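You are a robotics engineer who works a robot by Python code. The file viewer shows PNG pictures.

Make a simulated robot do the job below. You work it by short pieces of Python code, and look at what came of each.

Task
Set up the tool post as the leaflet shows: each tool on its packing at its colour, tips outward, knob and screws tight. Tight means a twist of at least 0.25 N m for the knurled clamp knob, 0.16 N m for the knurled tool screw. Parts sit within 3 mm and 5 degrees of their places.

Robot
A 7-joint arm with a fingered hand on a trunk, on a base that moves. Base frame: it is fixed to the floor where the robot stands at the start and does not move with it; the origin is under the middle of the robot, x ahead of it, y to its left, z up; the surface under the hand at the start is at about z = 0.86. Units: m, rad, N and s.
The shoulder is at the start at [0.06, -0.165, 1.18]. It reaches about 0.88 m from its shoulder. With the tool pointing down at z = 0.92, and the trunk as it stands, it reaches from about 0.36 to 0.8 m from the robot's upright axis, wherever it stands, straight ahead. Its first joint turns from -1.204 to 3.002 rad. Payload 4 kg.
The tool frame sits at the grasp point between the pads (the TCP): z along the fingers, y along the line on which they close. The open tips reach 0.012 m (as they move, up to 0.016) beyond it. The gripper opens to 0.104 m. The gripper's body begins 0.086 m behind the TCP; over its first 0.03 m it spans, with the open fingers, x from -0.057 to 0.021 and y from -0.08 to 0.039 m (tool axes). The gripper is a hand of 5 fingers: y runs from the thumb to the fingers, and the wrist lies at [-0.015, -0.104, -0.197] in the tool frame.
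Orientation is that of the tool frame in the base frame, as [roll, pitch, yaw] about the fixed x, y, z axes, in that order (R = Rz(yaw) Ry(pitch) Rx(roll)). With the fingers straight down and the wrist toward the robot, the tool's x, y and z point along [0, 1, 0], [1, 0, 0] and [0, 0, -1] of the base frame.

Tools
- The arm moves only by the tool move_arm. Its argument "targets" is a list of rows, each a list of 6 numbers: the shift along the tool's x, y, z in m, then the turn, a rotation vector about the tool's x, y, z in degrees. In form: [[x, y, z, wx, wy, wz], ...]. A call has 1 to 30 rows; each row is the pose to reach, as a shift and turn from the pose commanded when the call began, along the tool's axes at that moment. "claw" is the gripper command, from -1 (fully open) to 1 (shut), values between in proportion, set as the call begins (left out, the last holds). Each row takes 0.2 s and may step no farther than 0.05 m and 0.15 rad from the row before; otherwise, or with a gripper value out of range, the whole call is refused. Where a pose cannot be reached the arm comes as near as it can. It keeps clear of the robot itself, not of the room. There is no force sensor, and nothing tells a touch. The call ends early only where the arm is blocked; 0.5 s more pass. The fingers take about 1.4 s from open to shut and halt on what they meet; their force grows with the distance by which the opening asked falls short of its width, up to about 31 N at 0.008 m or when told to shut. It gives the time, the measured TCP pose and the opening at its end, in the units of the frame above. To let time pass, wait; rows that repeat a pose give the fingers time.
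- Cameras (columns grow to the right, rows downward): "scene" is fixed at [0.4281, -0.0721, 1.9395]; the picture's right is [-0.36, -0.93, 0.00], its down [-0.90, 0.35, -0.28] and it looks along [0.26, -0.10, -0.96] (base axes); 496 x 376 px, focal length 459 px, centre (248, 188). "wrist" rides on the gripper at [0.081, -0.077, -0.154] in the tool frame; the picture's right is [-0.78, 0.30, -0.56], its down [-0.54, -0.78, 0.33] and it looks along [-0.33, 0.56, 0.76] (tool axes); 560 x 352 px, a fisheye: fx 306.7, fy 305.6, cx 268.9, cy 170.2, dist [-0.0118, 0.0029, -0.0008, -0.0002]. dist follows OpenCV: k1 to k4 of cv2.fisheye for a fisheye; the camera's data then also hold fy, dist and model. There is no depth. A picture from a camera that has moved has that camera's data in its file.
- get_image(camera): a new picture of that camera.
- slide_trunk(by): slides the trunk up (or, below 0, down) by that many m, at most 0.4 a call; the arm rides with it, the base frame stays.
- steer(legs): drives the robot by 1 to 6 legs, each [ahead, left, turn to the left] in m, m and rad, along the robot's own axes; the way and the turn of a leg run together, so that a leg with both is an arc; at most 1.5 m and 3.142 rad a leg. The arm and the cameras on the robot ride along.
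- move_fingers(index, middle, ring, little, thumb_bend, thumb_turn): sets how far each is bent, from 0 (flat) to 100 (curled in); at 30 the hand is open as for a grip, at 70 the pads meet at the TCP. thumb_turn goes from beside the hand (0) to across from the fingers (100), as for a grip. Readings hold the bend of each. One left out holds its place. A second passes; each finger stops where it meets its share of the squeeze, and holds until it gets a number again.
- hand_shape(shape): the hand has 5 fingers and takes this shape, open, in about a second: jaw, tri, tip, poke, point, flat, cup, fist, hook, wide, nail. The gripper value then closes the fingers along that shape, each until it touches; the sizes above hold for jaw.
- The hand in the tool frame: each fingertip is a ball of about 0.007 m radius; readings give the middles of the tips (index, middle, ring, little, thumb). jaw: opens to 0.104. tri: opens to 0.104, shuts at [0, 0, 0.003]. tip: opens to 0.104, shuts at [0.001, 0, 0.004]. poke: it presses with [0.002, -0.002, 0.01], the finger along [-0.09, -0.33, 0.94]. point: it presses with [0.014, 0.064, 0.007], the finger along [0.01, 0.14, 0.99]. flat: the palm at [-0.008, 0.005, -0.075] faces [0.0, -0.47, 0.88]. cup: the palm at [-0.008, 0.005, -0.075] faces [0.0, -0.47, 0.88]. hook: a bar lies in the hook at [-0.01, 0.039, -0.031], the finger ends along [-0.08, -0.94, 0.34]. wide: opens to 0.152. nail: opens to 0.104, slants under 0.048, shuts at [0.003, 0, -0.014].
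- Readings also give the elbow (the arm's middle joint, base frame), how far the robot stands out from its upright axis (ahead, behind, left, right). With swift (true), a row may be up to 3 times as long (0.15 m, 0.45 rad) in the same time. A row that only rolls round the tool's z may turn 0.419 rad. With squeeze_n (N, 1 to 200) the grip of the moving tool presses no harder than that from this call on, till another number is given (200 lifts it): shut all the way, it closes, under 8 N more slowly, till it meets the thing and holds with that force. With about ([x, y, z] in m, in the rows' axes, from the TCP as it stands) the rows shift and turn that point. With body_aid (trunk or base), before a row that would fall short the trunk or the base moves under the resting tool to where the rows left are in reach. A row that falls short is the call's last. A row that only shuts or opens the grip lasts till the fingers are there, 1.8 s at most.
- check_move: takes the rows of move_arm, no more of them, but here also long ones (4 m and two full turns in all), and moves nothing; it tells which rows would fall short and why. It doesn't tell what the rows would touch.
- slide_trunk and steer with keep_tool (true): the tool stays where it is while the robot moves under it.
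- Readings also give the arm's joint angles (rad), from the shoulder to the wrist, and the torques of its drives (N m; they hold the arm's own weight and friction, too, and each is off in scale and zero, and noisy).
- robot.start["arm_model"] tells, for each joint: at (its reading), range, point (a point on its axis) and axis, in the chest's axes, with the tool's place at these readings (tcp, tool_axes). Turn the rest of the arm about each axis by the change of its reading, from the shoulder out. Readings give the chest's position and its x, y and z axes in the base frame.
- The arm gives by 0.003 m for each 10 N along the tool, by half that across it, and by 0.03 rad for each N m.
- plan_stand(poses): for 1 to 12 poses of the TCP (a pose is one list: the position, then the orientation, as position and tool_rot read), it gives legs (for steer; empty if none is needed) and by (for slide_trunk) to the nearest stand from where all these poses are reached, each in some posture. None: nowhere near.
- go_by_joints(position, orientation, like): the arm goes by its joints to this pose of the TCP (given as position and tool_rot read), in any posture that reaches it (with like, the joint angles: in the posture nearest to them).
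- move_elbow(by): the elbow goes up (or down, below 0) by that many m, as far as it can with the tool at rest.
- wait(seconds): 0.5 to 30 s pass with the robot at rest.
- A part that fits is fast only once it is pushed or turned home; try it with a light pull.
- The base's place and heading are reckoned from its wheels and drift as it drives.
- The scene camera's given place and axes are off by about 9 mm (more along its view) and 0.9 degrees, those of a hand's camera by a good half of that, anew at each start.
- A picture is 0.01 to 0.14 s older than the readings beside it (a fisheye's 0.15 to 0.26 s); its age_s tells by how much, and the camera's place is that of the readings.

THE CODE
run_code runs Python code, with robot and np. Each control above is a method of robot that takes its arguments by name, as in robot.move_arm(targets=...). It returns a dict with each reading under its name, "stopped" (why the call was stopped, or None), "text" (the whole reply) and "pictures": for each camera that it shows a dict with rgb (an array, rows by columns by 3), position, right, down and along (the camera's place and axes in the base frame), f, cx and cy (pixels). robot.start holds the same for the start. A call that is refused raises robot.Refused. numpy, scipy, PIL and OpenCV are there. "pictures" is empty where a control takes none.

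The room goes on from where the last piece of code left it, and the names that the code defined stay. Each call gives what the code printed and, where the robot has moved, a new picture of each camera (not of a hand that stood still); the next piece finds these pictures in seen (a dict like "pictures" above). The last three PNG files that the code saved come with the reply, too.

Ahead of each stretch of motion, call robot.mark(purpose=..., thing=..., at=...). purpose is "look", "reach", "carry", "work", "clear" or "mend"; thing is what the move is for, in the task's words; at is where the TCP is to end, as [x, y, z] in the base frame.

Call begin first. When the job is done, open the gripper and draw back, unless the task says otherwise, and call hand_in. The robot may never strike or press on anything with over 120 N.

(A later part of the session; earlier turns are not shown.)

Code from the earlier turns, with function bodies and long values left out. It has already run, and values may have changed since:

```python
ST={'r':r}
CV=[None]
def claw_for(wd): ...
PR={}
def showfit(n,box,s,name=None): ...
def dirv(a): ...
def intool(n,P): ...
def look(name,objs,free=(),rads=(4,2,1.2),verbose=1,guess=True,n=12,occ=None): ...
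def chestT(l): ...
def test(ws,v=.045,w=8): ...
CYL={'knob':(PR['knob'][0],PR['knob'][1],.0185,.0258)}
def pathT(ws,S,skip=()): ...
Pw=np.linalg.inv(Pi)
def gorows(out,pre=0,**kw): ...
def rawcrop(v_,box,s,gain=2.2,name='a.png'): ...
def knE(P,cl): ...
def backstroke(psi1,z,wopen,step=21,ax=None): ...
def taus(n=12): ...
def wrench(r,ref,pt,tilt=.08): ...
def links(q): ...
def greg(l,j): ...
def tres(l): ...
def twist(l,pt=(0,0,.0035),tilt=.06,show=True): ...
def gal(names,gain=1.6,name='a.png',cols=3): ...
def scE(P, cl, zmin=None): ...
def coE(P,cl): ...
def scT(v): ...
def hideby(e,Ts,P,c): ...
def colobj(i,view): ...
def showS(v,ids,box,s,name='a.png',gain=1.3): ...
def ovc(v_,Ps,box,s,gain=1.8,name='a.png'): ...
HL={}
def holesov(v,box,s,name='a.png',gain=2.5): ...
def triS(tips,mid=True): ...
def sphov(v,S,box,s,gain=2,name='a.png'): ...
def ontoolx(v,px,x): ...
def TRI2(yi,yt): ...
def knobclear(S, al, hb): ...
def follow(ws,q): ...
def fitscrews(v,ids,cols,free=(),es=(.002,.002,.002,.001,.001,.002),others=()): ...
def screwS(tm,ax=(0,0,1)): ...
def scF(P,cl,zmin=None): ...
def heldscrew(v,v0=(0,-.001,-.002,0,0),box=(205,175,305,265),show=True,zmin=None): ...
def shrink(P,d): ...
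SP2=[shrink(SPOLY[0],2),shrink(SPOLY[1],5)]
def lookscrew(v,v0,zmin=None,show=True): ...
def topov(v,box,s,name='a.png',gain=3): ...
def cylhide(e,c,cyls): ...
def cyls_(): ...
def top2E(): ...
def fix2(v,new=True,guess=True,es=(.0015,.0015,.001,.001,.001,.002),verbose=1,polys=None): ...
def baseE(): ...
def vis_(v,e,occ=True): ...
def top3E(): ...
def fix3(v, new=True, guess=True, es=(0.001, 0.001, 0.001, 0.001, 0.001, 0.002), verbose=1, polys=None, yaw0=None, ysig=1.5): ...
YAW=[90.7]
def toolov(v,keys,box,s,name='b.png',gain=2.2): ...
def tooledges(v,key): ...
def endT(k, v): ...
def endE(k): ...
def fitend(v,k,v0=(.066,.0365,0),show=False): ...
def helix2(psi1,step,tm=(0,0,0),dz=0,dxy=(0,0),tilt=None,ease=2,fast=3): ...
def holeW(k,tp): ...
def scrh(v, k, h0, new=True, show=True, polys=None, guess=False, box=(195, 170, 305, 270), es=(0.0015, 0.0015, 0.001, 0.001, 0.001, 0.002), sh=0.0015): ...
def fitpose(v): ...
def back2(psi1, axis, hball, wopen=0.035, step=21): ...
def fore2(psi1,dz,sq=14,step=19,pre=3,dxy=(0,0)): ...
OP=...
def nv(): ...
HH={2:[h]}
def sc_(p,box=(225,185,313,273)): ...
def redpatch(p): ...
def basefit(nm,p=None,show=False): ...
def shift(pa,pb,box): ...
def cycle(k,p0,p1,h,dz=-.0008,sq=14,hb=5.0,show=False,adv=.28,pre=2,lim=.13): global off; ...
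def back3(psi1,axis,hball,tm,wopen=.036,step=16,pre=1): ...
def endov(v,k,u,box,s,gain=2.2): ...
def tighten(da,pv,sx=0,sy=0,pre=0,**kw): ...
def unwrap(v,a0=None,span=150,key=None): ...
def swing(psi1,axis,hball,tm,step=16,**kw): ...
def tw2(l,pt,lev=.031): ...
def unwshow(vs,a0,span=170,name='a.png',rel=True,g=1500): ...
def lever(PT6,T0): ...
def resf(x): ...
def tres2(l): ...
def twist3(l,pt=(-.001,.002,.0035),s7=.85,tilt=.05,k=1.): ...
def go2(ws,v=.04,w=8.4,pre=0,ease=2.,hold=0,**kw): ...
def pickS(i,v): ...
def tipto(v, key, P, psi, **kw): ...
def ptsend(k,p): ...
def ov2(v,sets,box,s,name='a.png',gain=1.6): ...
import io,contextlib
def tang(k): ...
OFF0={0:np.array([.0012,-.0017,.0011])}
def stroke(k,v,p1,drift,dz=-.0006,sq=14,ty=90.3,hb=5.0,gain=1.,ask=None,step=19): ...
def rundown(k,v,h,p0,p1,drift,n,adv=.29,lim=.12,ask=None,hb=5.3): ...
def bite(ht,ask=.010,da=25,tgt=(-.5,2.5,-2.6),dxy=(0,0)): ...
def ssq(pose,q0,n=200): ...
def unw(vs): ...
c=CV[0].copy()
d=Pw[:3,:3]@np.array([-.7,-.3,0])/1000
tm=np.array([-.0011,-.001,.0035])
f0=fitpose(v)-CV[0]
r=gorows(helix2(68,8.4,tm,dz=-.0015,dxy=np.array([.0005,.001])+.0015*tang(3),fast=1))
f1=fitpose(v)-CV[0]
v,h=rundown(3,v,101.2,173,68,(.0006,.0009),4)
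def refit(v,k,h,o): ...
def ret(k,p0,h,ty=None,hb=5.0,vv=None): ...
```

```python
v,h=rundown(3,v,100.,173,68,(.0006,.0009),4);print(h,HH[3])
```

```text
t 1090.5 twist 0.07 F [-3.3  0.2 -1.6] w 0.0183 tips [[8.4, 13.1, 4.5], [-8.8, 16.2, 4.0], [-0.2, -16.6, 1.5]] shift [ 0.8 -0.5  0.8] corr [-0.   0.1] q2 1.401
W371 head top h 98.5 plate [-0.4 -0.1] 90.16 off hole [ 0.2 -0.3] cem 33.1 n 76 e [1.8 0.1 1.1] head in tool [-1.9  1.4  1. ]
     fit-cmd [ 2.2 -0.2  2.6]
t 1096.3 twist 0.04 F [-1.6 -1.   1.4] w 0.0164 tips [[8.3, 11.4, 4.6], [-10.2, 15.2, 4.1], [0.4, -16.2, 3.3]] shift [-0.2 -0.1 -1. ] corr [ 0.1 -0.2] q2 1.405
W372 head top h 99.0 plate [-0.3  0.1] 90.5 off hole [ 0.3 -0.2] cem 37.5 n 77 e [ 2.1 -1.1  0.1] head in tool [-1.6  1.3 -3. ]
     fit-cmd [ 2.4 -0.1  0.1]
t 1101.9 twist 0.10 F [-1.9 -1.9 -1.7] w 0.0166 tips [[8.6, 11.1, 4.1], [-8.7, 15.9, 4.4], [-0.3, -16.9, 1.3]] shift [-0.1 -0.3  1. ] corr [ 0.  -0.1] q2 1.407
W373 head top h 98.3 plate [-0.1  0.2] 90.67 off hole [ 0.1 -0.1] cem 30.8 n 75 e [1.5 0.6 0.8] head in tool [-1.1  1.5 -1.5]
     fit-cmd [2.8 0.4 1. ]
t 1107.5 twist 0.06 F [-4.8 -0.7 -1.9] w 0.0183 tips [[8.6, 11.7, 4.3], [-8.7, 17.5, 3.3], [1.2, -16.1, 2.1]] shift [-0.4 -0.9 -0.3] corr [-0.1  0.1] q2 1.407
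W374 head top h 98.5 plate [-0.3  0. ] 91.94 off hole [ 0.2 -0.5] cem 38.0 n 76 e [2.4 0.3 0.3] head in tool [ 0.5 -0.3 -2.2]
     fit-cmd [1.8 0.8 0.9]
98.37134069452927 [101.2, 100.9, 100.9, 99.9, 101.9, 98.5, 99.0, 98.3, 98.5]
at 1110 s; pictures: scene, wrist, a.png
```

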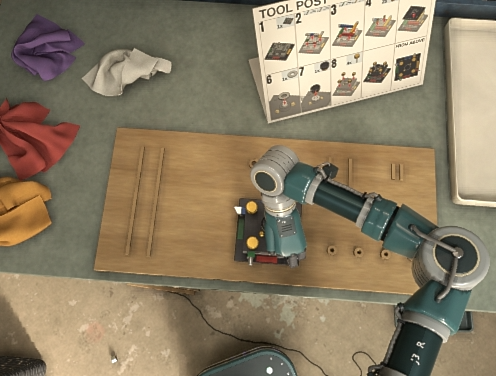

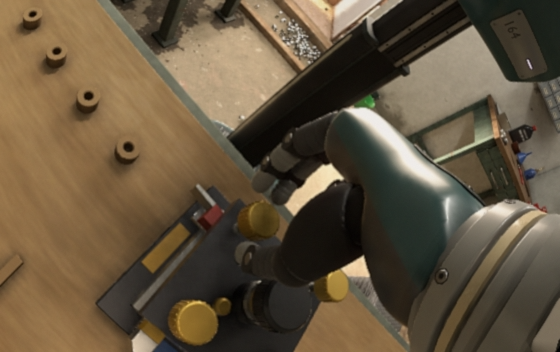

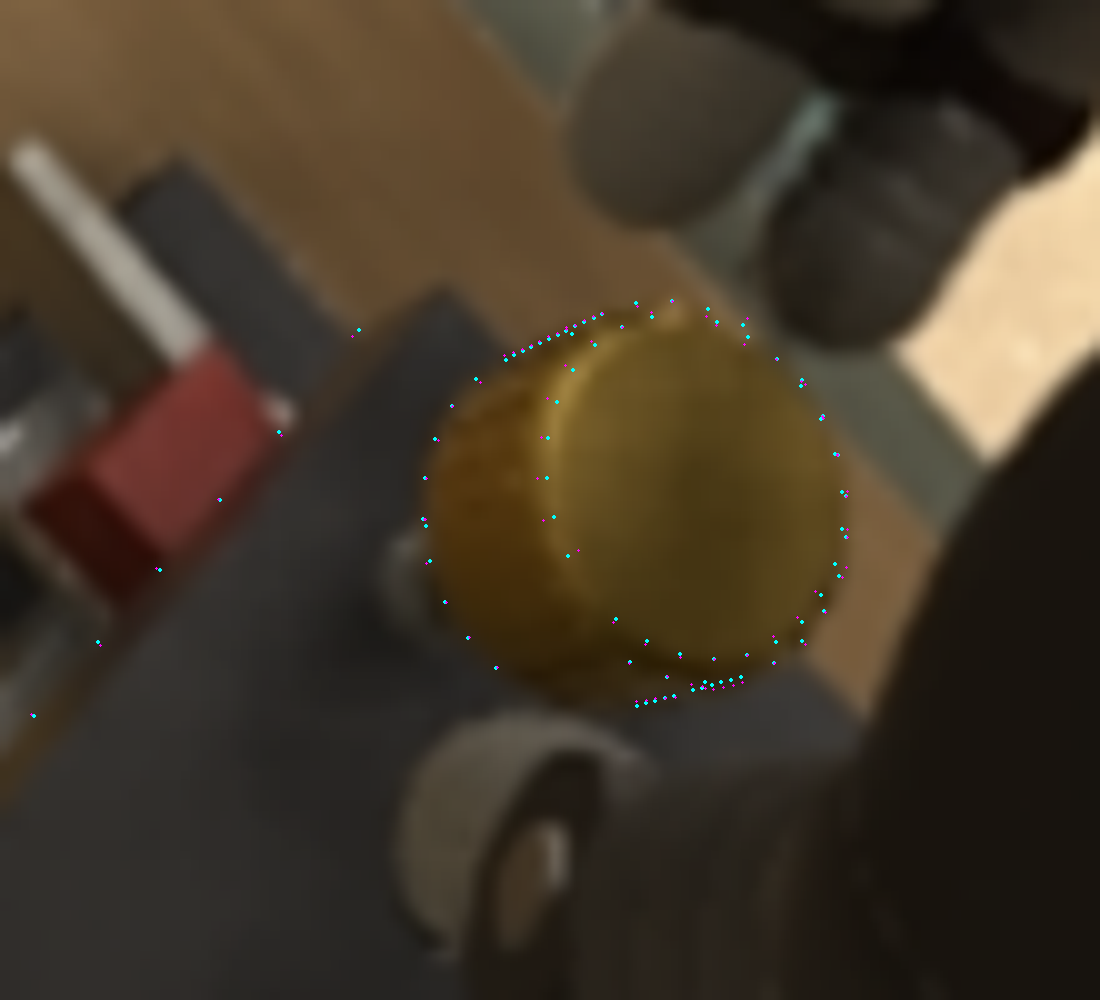

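```python
v_,h=rundown(3,v,h,173,68,(.0003,.0012),4,ask=.014,lim=.135);print(h,HH[3])
```

```text
t 1112.5 twist -0.03 F [ 1.3 -0.9 -1.5] w 0.0179 tips [[9.1, 13.0, 3.5], [-8.7, 16.2, 3.9], [-0.4, -16.9, 3.2]] shift [ 1.1 -2.7  0.4] corr [-0.4  0.9] q2 1.403
W375 head top h 97.2 plate [-0.2 -0.1] 91.52 off hole [0.3 0.2] cem 31.7 n 70 e [ 1.6  0.7 -0.1] head in tool [-1.4  0.1 -1.3]
     fit-cmd [ 1.8 -0.1  0.7]
t 1117.6 twist 0.09 F [-3.1  1.4 -1.6] w 0.0185 tips [[9.3, 13.4, 2.7], [-9.3, 18.0, 2.7], [-3.9, -15.3, 1.7]] shift [ 1.1 -0.7 -0.5] corr [-0.3  0.7] q2 1.4
SEATED?
97.82366519304284 [101.2, 100.9, 100.9, 99.9, 101.9, 98.5, 99.0, 98.3, 98.5, 97.2]
at 1118 s; pictures: scene, wrist, a.png
```

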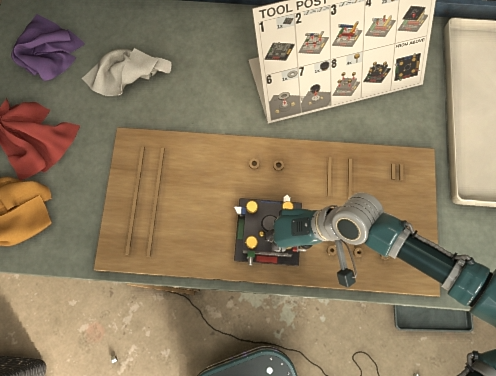

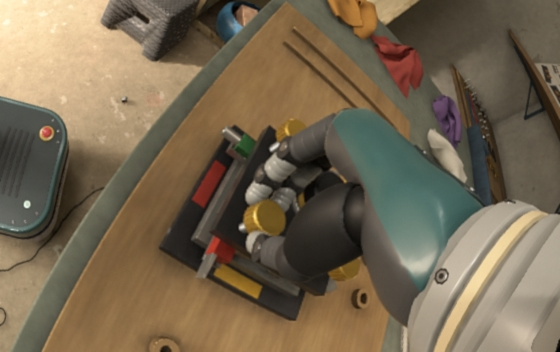

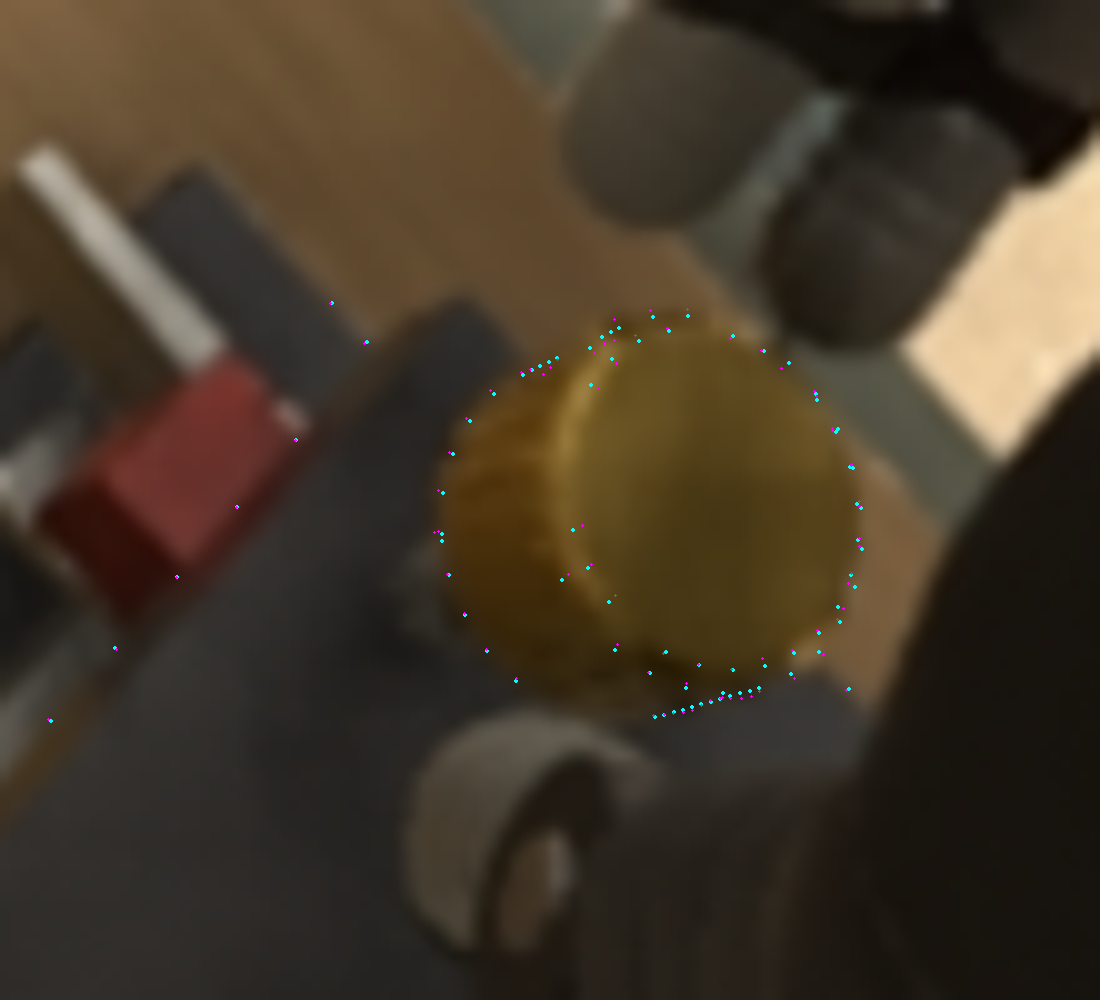

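```python
v=nv();h=scrh(v,3,97.4,polys=SP2,guess=False,show=False,es=(.002,.002,.0015,.001,.001,.002));o1=(fitpose(v)-CV[0])[:3];print(o1*1000)
o=np.array([.0019,-.0005,.001])
r=back3(138,HL[3][:2]-o[:2],97.4-5.8-o[2]*1000,(-.001,.0025,.0035),wopen=.038)
v=nv();h=scrh(v,3,97.4,polys=OP,guess=False,es=(.002,.002,.0015,.001,.001,.002),sh=.0008);print((fitpose(v)-CV[0])*[1e3,1e3,1e3,1,1,1])
unwshow([v],275,120,name='c.png');print(twist3(r)[0].round(2))
showfit(v,(195,170,305,270),10,'a.png')
```

```text
W376 head top h 97.9 plate [0.6 0.2] 89.5 off hole [-0.1  0.2] cem 39.5 n 39 e [ 2.  -1.7 -0.3] head in tool [-3.4  3.  -2.6]
[-0.3851 -1.5804  0.9553]
t 1120.3 pose [0.5546, -0.2032, 0.9652, 137.9334, -0.1485, -0.1146] w 0.0402 stopped None | err mm [-1.3 -1.5  1.6] [-0.07 -0.15 -0.11]
   q [1.408, 1.058, -1.628, 1.618, 2.096, -1.58, -1.909] tau [16.03, 0.28, 6.53, 1.87, 0.59, -0.21, -0.1] tips [0.0087, 0.026, 0.0038] [-0.0011, -0.0273, 0.0017] chest z 1.2593
W377 head top h 97.7 plate [0.2 0.1] 89.77 off hole [ 0.1 -0.3] cem 51.6 n 73 e [ 2.1 -0.6 -0.6] head in tool [-1.9  2.6 -2.2]
[ 1.1566 -1.6517  1.4714  0.0886 -0.2453 -0.0177]
W377 cam -85.3 plate 89.8 bright at 0.6 mod 15 amp 0.0063
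[-0.12  0.04  0.89 -0.01 -0.01  0.06]
at 1120 s; pictures: scene, wrist, c.png, a.png
```

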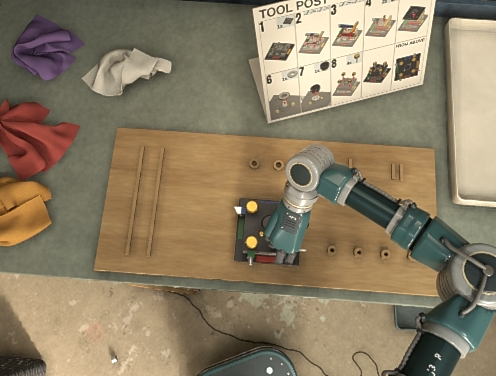

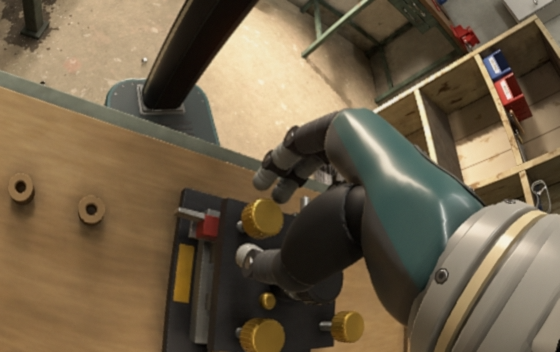

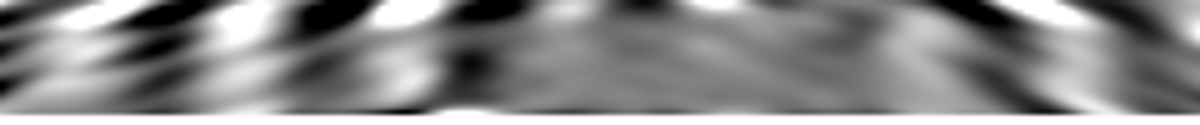

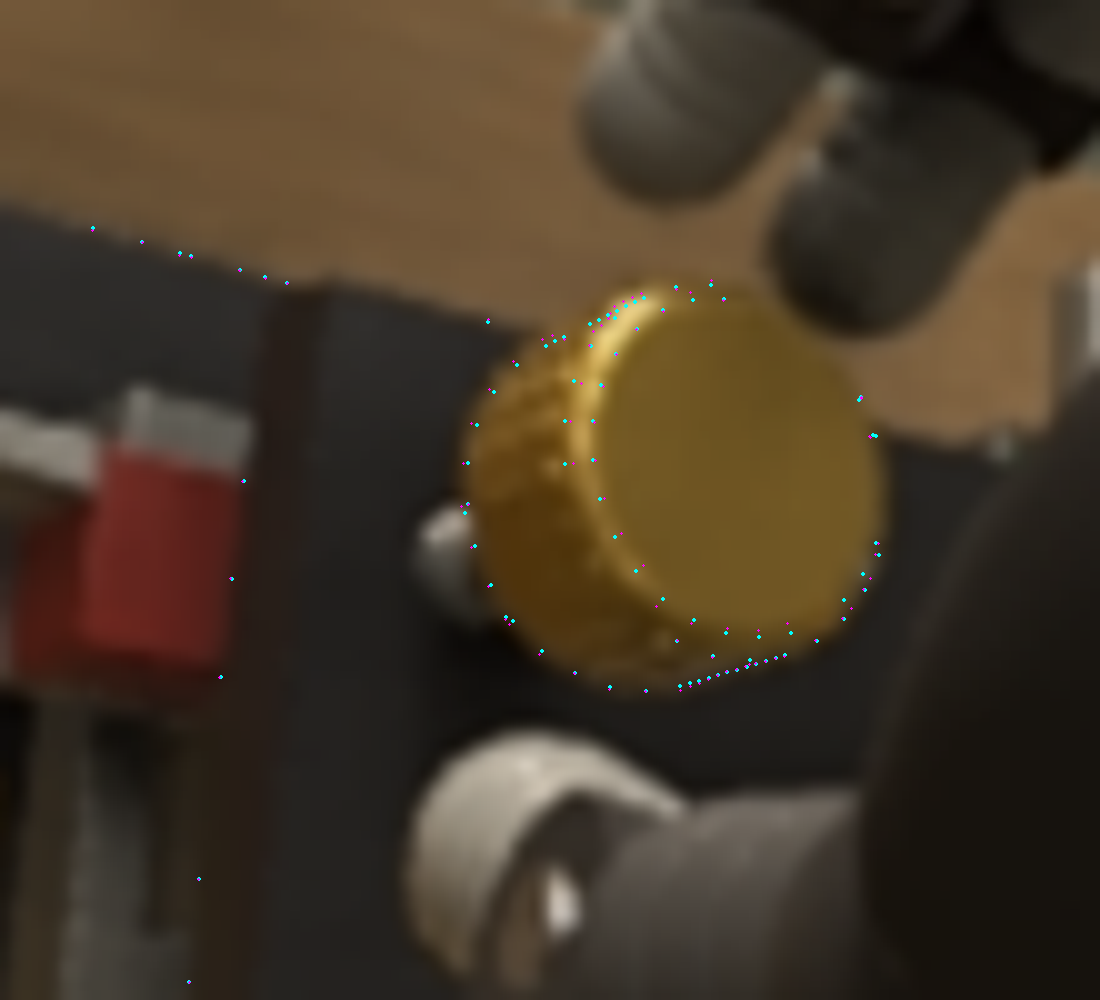

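```python
pv=bite((-1.9,2.6,-2.2),ask=.010,da=12,tgt=(-.8,2.5,-2.6))
def chk(k,ac):
    global v
    v=nv();h=scrh(v,k,97.4,polys=SP2,guess=True,sh=.0008);ht=intool(v,PR['sh'+v]);w=twist3(ST['r'],pt=(ht[0],ht[1],.0035));print('T %.3f'%w[0][5],w[0][:5].round(2),w[1].round(1),'fit-cmd',((fitpose(v)-CV[0])*[1e3,1e3,1e3,1,1,1]).round(2))
    unwshow([v],ac,120,name='c.png');showfit(v,(195,170,305,270),10,'a.png');return np.array([ht[0],ht[1],.0035])
pv2=chk(3,263)
```

```text
t 1122.3 pose [0.5538, -0.2022, 0.9654, 125.7289, -0.2058, 0.1719] w 0.0153 stopped None | err mm [-2.2 -1.1  2.2] [-0.27 -0.21  0.17]
   q [1.395, 1.108, -1.632, 1.648, 2.121, -1.459, -1.766] tau [16.56, 0.31, 7.64, 2.19, 0.64, 0.63, -0.12] tips [0.009, 0.0138, 0.0044] [-0.0018, -0.0161, 0.0023] chest z 1.263
T 0.133 +- 0.043 F [-2.7 -0.5 -0.5] tips [[9.0, 13.8, 4.4], [-10.8, 16.2, 3.2], [-1.8, -16.1, 2.3]]
W378 head top h 97.6 plate [ 0.4 -0. ] 90.17 off hole [0. 0.] cem 41.5 n 54 e [ 1.2 -2.4  0.1] head in tool [-1.6  2.2 -3.7]
T 0.134 [-2.68 -0.54 -0.49  0.01 -0.01] [-0.6  1.2  0.7  1.2 -0.4  0.3  0. ] fit-cmd [ 0.53 -2.18  0.2   0.07 -0.08  0.24]
W378 cam -97.2 plate 90.2 bright at 13.8 mod 15 amp 0.0116
at 1122 s; pictures: scene, wrist, c.png, a.png
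```

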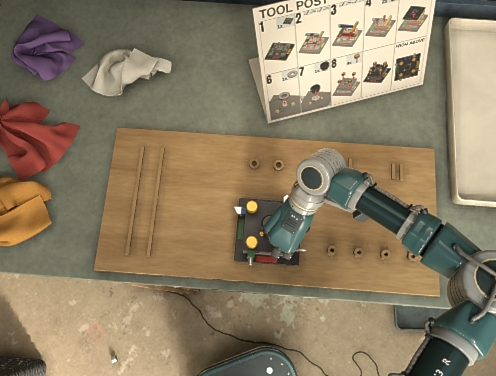

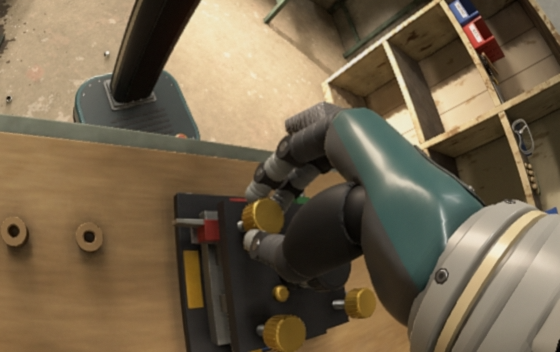

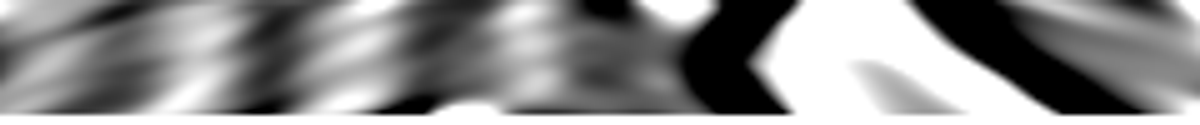

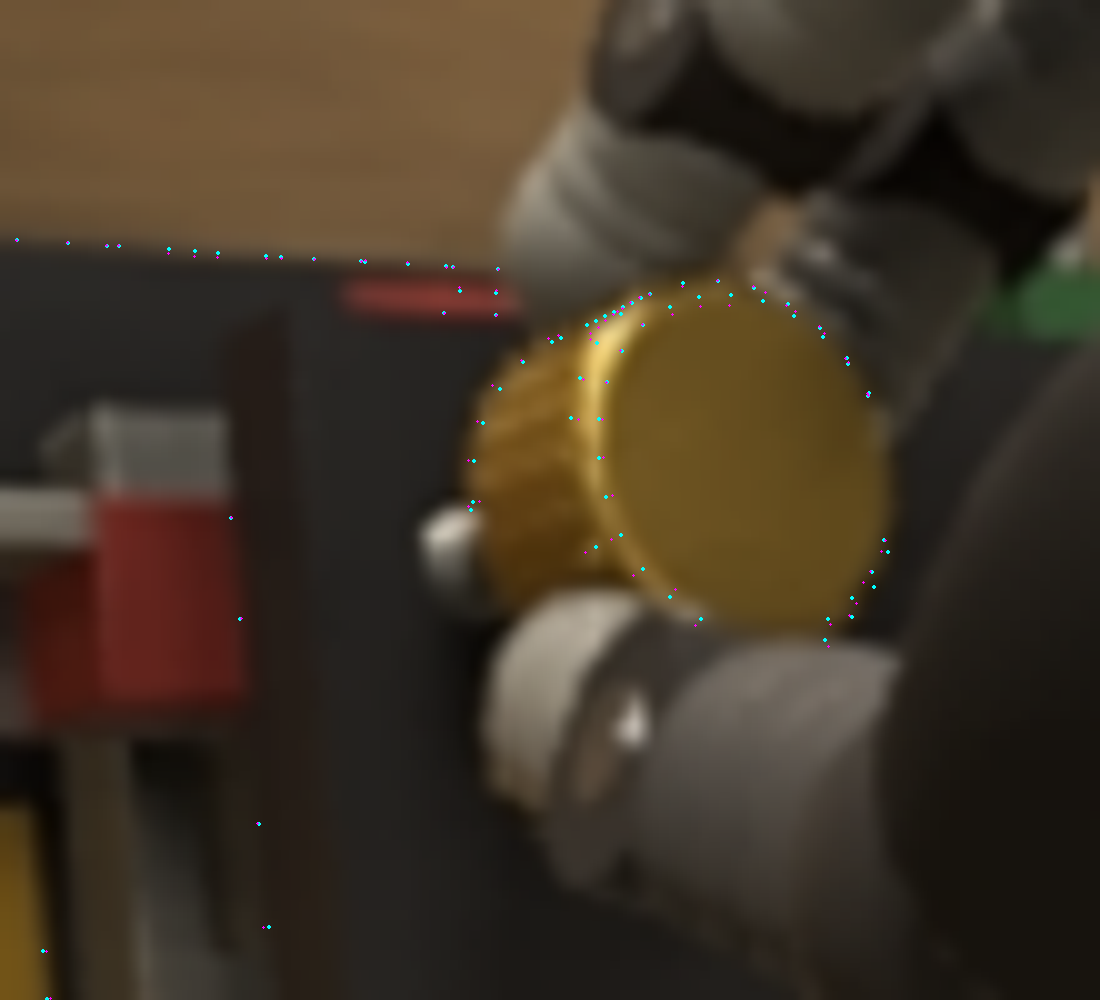

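```python
w=tighten(13,pv2,sx=0,sy=-.3);pv2=chk(3,250)
```

```text
t 1123.5 pose [0.5534, -0.2013, 0.964, 113.1809, -0.2631, 0.2292] w 0.0157 stopped None | err mm [-2.2 -0.   0.8] [ 0.18 -0.26  0.23]
   q [1.372, 1.173, -1.614, 1.696, 2.129, -1.335, -1.609] tau [16.63, 0.68, 8.17, 0.35, 0.32, 1.41, -0.12] tips [0.0091, 0.0139, 0.0036] [-0.0019, -0.0154, 0.002] chest z 1.2636
t 1123.5 F tool [-5.5 -2.   0.4] tilt M [-0.03 -0.02] twist cw 0.291 +- 0.051 res [ 0.1  0.9 -0.8 -1.2  0.8  0.3 -0.3] tips [[9.1, 13.9, 3.6], [-9.1, 16.1, 3.7], [-1.9, -15.4, 2.0]]
W379 head top h 98.4 plate [ 0.6 -0.4] 89.06 off hole [ 0.3 -0. ] cem 39.6 n 50 e [ 2.2 -1.1 -0.3] head in tool [-1.9  2.2 -3.9]
T 0.253 [-4.83 -2.63 -0.48 -0.   -0.  ] [-0.6  0.2  0.4 -0.1  0.1  0.  -0. ] fit-cmd [ 0.05 -1.51  0.81  0.6  -0.24  0.19]
W379 cam -109.7 plate 89.1 bright at 6.7 mod 15 amp 0.0110
at 1124 s; pictures: scene, wrist, c.png, a.png
```

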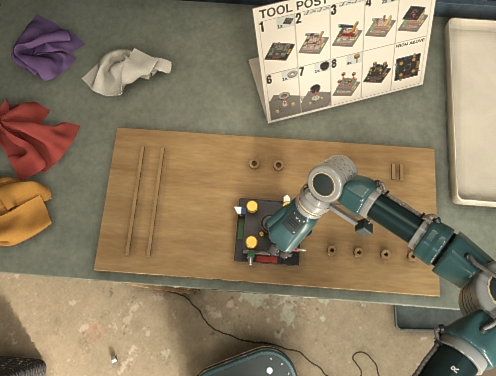

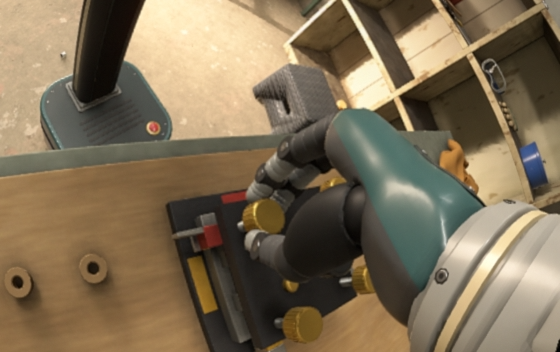

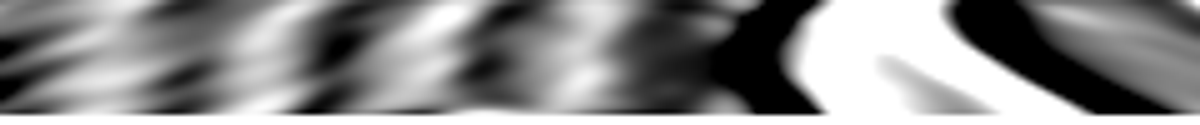

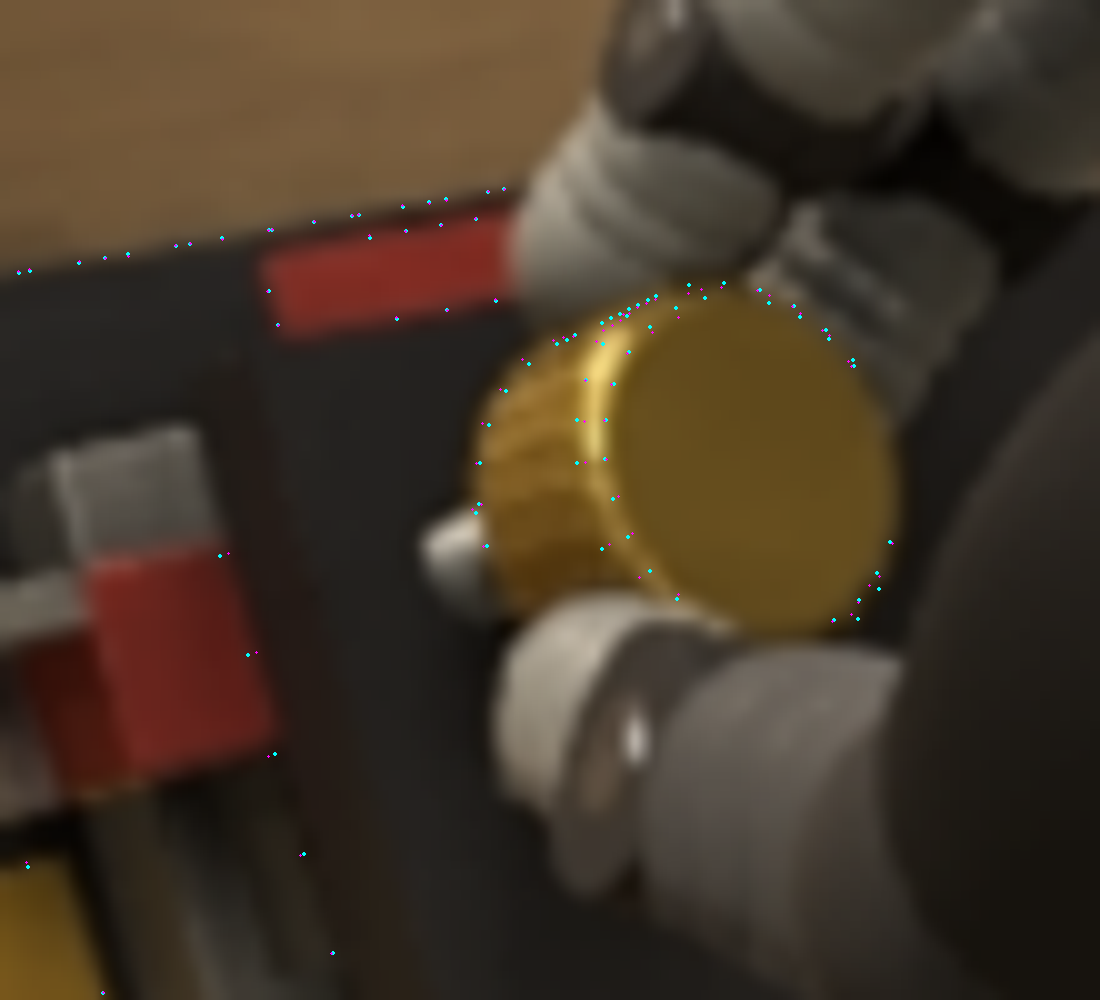

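```python
w=tighten(6,pv2,sx=-.4,sy=-.4);pv2=chk(3,244)
```

```text
t 1124.3 pose [0.5532, -0.2011, 0.9639, 107.4514, -0.435, 0.1146] w 0.0158 stopped None | err mm [-2.6  0.3  0.7] [ 0.45 -0.44  0.11]
   q [1.363, 1.203, -1.607, 1.723, 2.128, -1.274, -1.532] tau [15.83, 0.91, 8.21, -0.01, 0.06, 2.1, -0.09] tips [0.0091, 0.0139, 0.0036] [-0.002, -0.016, 0.0016] chest z 1.2638
t 1124.3 F tool [-7.6 -1.8  2.2] tilt M [-0.03 -0.02] twist cw 0.443 +- 0.053 res [-0.3  1.5 -0.7 -0.6  0.8  0.7 -0.4] tips [[9.1, 13.9, 3.6], [-9.1, 16.1, 3.7], [-2.0, -16.0, 1.6]]
W380 head top h 98.3 plate [ 0.8 -0.1] 88.64 off hole [ 0.2 -0.1] cem 43.0 n 52 e [ 1.2 -1.3  0.3] head in tool [-1.9  2.3 -3.9]
T 0.398 [-6.72 -2.51  1.52  0.01 -0.01] [-0.8  0.7  0.9  1.1 -0.5  0.2  0.1] fit-cmd [-0.47 -0.91  0.69  0.94 -0.32  0.24]
W380 cam -115.2 plate 88.6 bright at 3.4 mod 15 amp 0.0098
at 1124 s; pictures: scene, wrist, c.png, a.png
```

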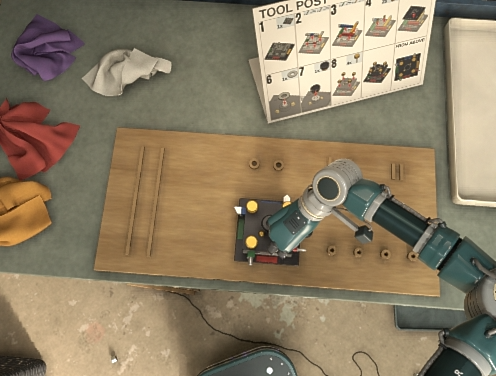

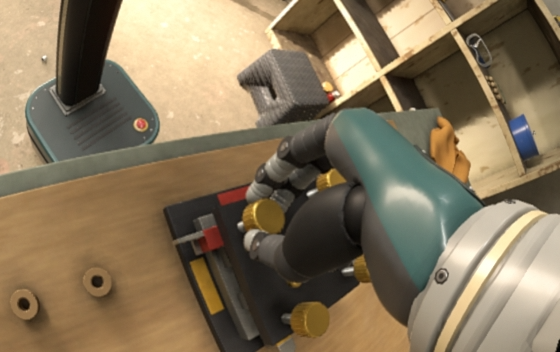

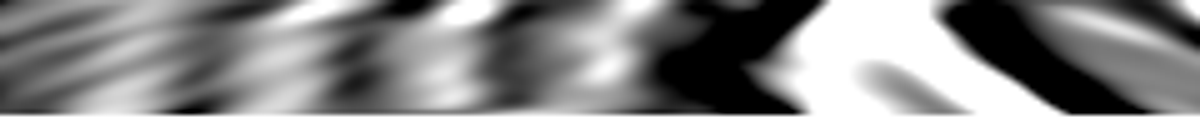

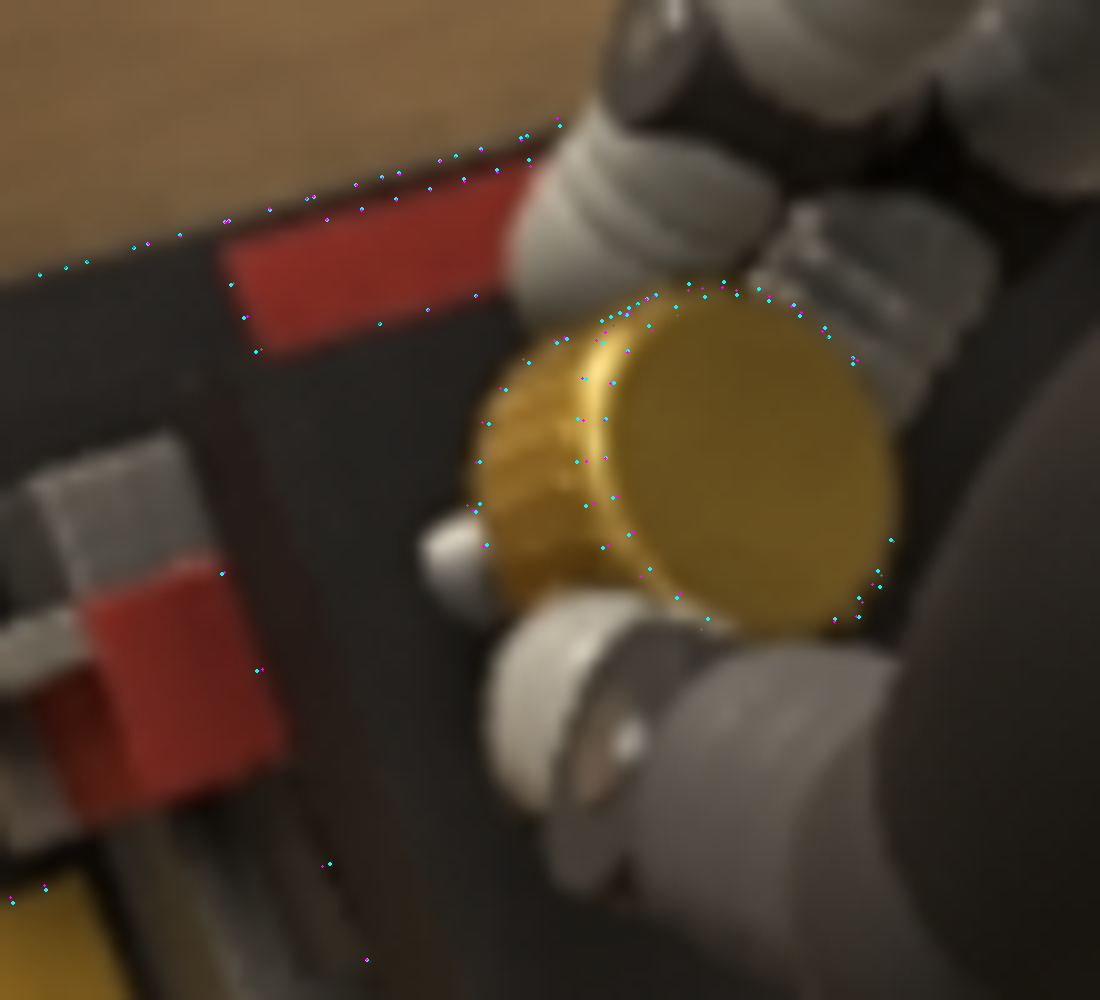

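```python
robot.mark(purpose='work',thing='top plate',at=[float(x) for x in CV[0][:3]])
out=helix2(CV[0][3]+5,3,pv2,dxy=.0014*tang(3),ease=1,fast=1);r=gorows(out)
pv2=chk(3,249)
```

```text
t 1125.1 pose [0.5542, -0.2012, 0.9636, 112.2074, -0.034, 0.1719] w 0.0162 stopped None | err mm [-2.4  1.6  0.4] [ 0.21 -0.03  0.17]
   q [1.363, 1.18, -1.602, 1.7, 2.122, -1.326, -1.593] tau [16.72, 1.22, 7.69, -0.8, -0.2, 1.08, -0.14] tips [0.0085, 0.0136, 0.0037] [0.0014, -0.0155, 0.0023] chest z 1.2627
W381 head top h 97.5 plate [-0.1  0.1] 89.62 off hole [ 0.  -0.1] cem 43.1 n 57 e [ 0.8 -1.5  0.3] head in tool [-1.4  2.4 -3.7]
T 0.208 [-3.82 -5.3   0.51  0.01  0.01] [ 0.5 -1.3 -0.1 -0.4 -0.3 -0.3  0.2] fit-cmd [-0.93  0.11  0.06  0.11 -0.07  0.15]
W381 cam -111.1 plate 89.6 bright at 2.8 mod 15 amp 0.0122
at 1125 s; pictures: scene, wrist, c.png, a.png
```

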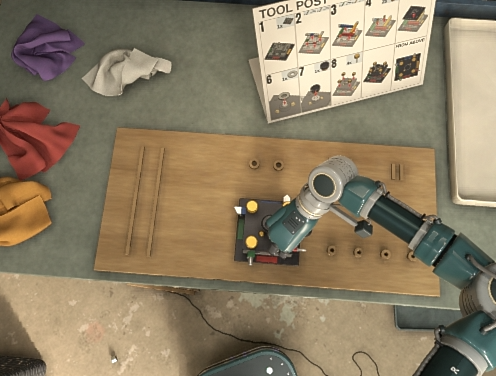

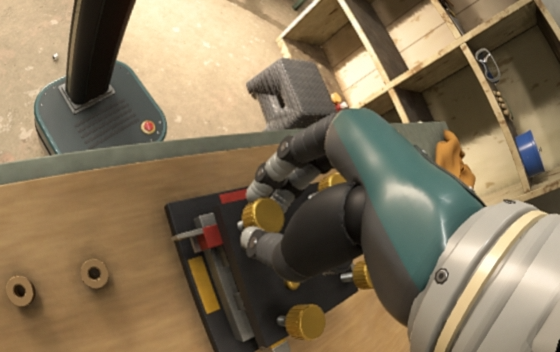

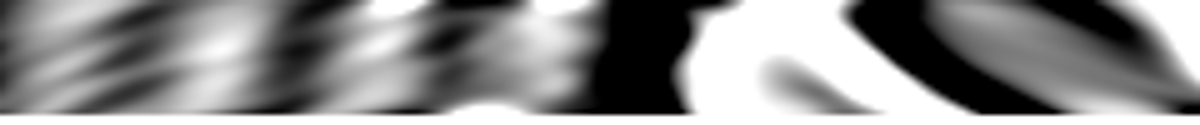

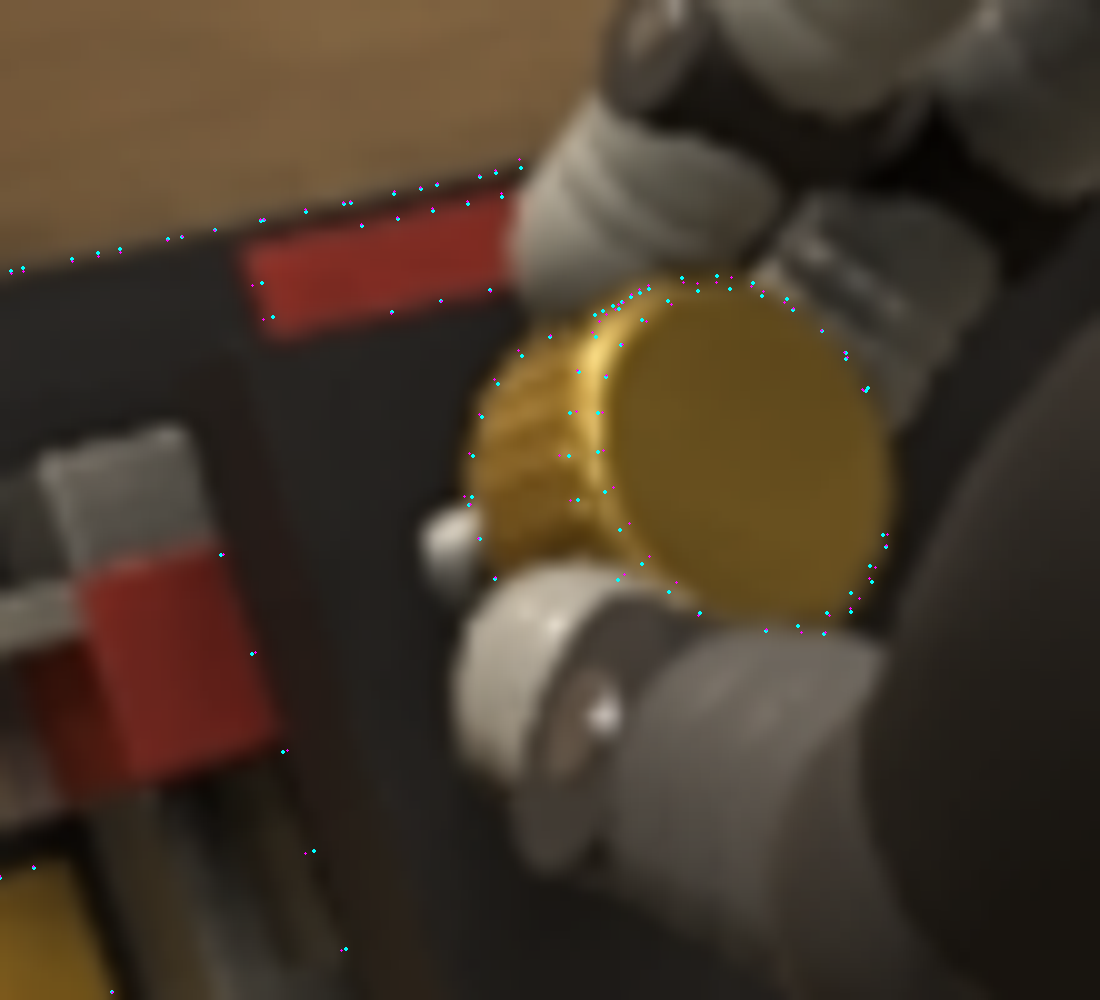

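```python
robot.mark(purpose='clear',thing='knurled tool screw',at=[float(x) for x in CV[0][:3]+[0,0,.05]])
r=gorows(np.array([CV[0]]),claw=claw_for(.046),squeeze_n=200)
v=nv();h=scrh(v,3,97.4,polys=OP,guess=True,sh=.0008);unwshow([v],249,120,name='c.png');showfit(v,(150,150,400,352),5,'a.png')
for k in 'r': fitend(v,k,v0=(.066,.0367,0))
```

```text
t 1126.8 pose [0.5555, -0.2032, 0.9639, 111.6345, 0.2058, -0.0] w 0.0462 stopped None | err mm [-1.1 -0.4  0.7] [-0.37  0.21 -0.  ]
   q [1.365, 1.182, -1.602, 1.703, 2.117, -1.319, -1.587] tau [14.82, 0.73, 6.92, 2.39, 0.62, -0.02, -0.14] tips [0.0094, 0.03, 0.0042] [-0.0001, -0.031, 0.0027] chest z 1.2628
W382 head top h 98.4 plate [ 0.7 -0. ] 88.87 off hole [-0.1 -0.3] cem 61.7 n 66 e [ 0.  -0.3  0. ] head in tool [ 0.   4.8 -4.6]
W382 cam -110.4 plate 88.9 bright at 4.2 mod 15 amp 0.0155
W382 r end [65.8 36.4] -0.1 n 21
at 1127 s; pictures: scene, wrist, c.png, a.png
```

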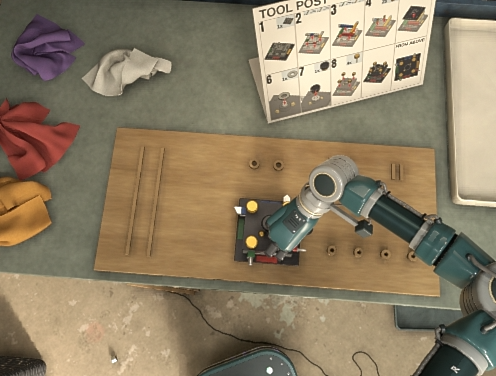

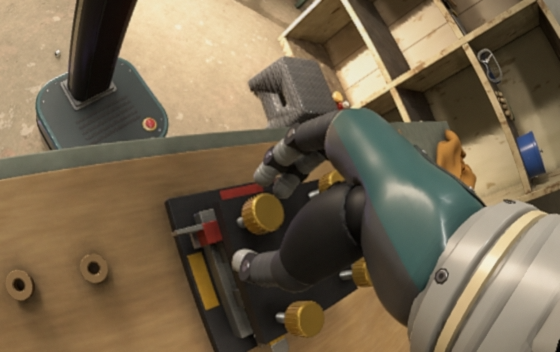

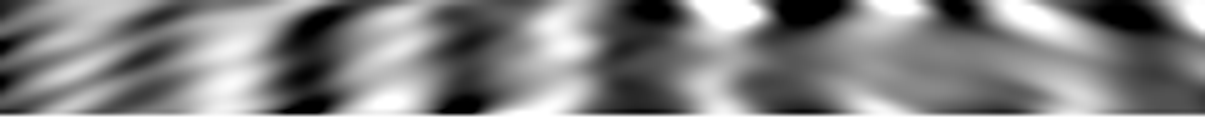

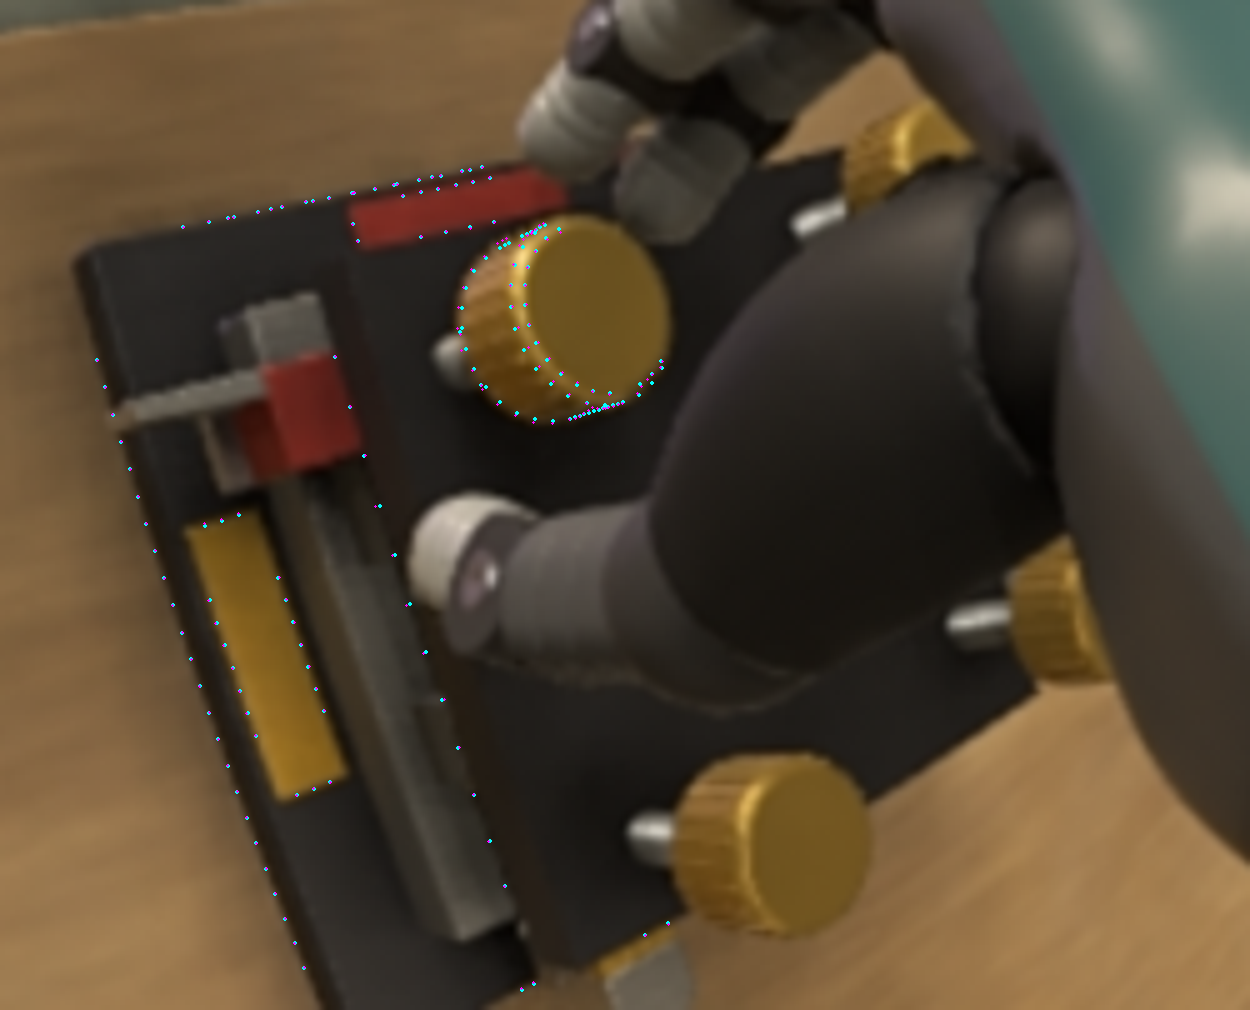

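```python
for k in range(4):
    H=holeW(k,[.0002,.0001,89.3]);CYL['i%d'%k]=(H[0],H[1],.0128,.098)
c=CV[0].copy();v1=c[:3]+.002*dirv(c[3])
ws=[(v1+[0,0,.028],c[3]),((.575,-.235,1.025),92),((.625,-.28,1.035),42)]
pathT(ws,TRI2(31,31));q=np.array(ST['r']['joint angles']);Ci=np.linalg.inv(chestT(ST['r']))
Q=follow(ws,q);print(Q[::3].round(2),Q[-1].round(2));test(ws,.04,8.4)
```

```text
{'i3': (9.0, 0.0, 21), 'top': (21.9, 0.0, 21), 'knob': (26.7, 0.23, 21), 'i2': (30.6, 0.0, 27), 'boss': (34.1, 0.0, 21), 'i0': (37.9, 0.0, 47)}
[[ 1.33  1.19 -1.56  1.7   2.11 -1.34 -1.59  0.  ]
 [ 1.32  1.24 -1.44  1.72  2.12 -1.37 -1.47  0.  ]
 [ 1.27  1.31 -1.33  1.72  2.1  -1.29 -1.24  0.  ]
 [ 1.17  1.36 -1.21  1.74  2.01 -1.15 -0.98  0.  ]
 [ 1.05  1.4  -1.07  1.78  1.86 -1.03 -0.66  0.  ]
 [ 0.9   1.4  -0.91  1.8   1.74 -1.   -0.46  0.  ]] [ 0.9   1.4  -0.91  1.8   1.74 -1.   -0.46  0.  ]
12 every row is in reach
fingertips at the last pose, as now bent (base frame): [[0.64, -0.254, 1.032], [0.653, -0.267, 1.032], [0.636, -0.303, 1.092], [0.642, -0.312, 1.099], [0.6, -0.301, 1.033]]
at 1127 s; pictures: scene, wrist
```

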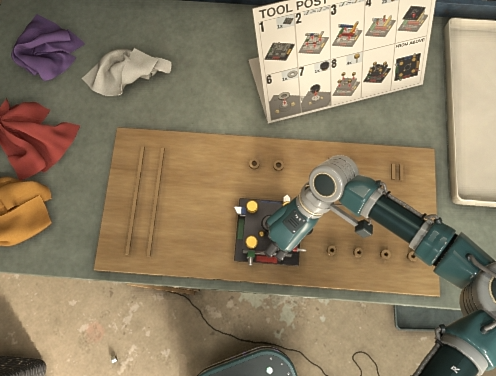

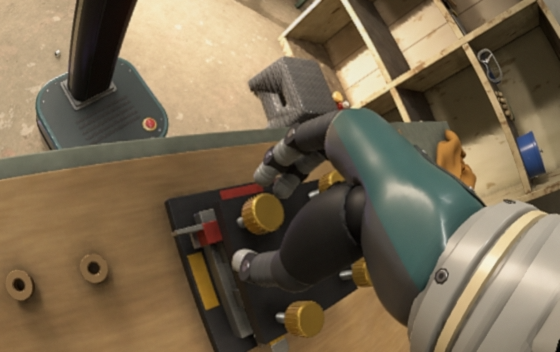

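```python
robot.mark(purpose='clear',thing='tool post',at=[.625,-.28,1.035])
r=go2(ws,v=[.02,.04,.04])
v=nv();YAW[0]=89.3;tp=fix3(v,guess=False,polys=OP,es=(.002,.002,.002,.001,.001,.002));print(PR[tp],PR['e_'+v])
for k in 'gryb':
    try: fitend(v,k,v0=(.0665,.0367,0))
    except Exception as e: print(k,e)
showfit(v,(40,70,260,270),6,'a.png');rawcrop(v,(40,70,260,270),6,1.7,'b.png')
```

```text
t 1129.7 pose [0.6235, -0.2806, 1.0361, 41.6661, -0.3777, -0.1146] w 0.0462 stopped None | err mm [-1.5 -0.6  1.1] [-0.33 -0.38 -0.11]
   q [1.496, 1.428, -1.567, 1.808, 1.815, -0.906, -0.468] tau [11.96, -0.09, 7.37, 1.87, 0.21, 1.0, -0.15] tips [0.0094, 0.03, 0.0042] [-0.0001, -0.031, 0.0027] chest z 1.2622
tpW383 [ 0.0003  0.0003 89.0537] +- [0.0002 0.0002 0.19  ]
e_W383 [ 0.0016 -0.0004  0.0007  0.     -0.0005 -0.0014] +- [0.0003 0.0003 0.0004 0.0018 0.0018 0.0014]
{'W383': (157, 0.1)} cost 19.2 2.2
[ 0.0003  0.0003 89.0537] [ 0.0016 -0.0004  0.0007  0.     -0.0005 -0.0014]
W383 g end [68.  36.8] -0.1 n 23
W383 r end [69.1 37. ] 0.0 n 19
at 1130 s; pictures: scene, wrist, a.png, b.png
```

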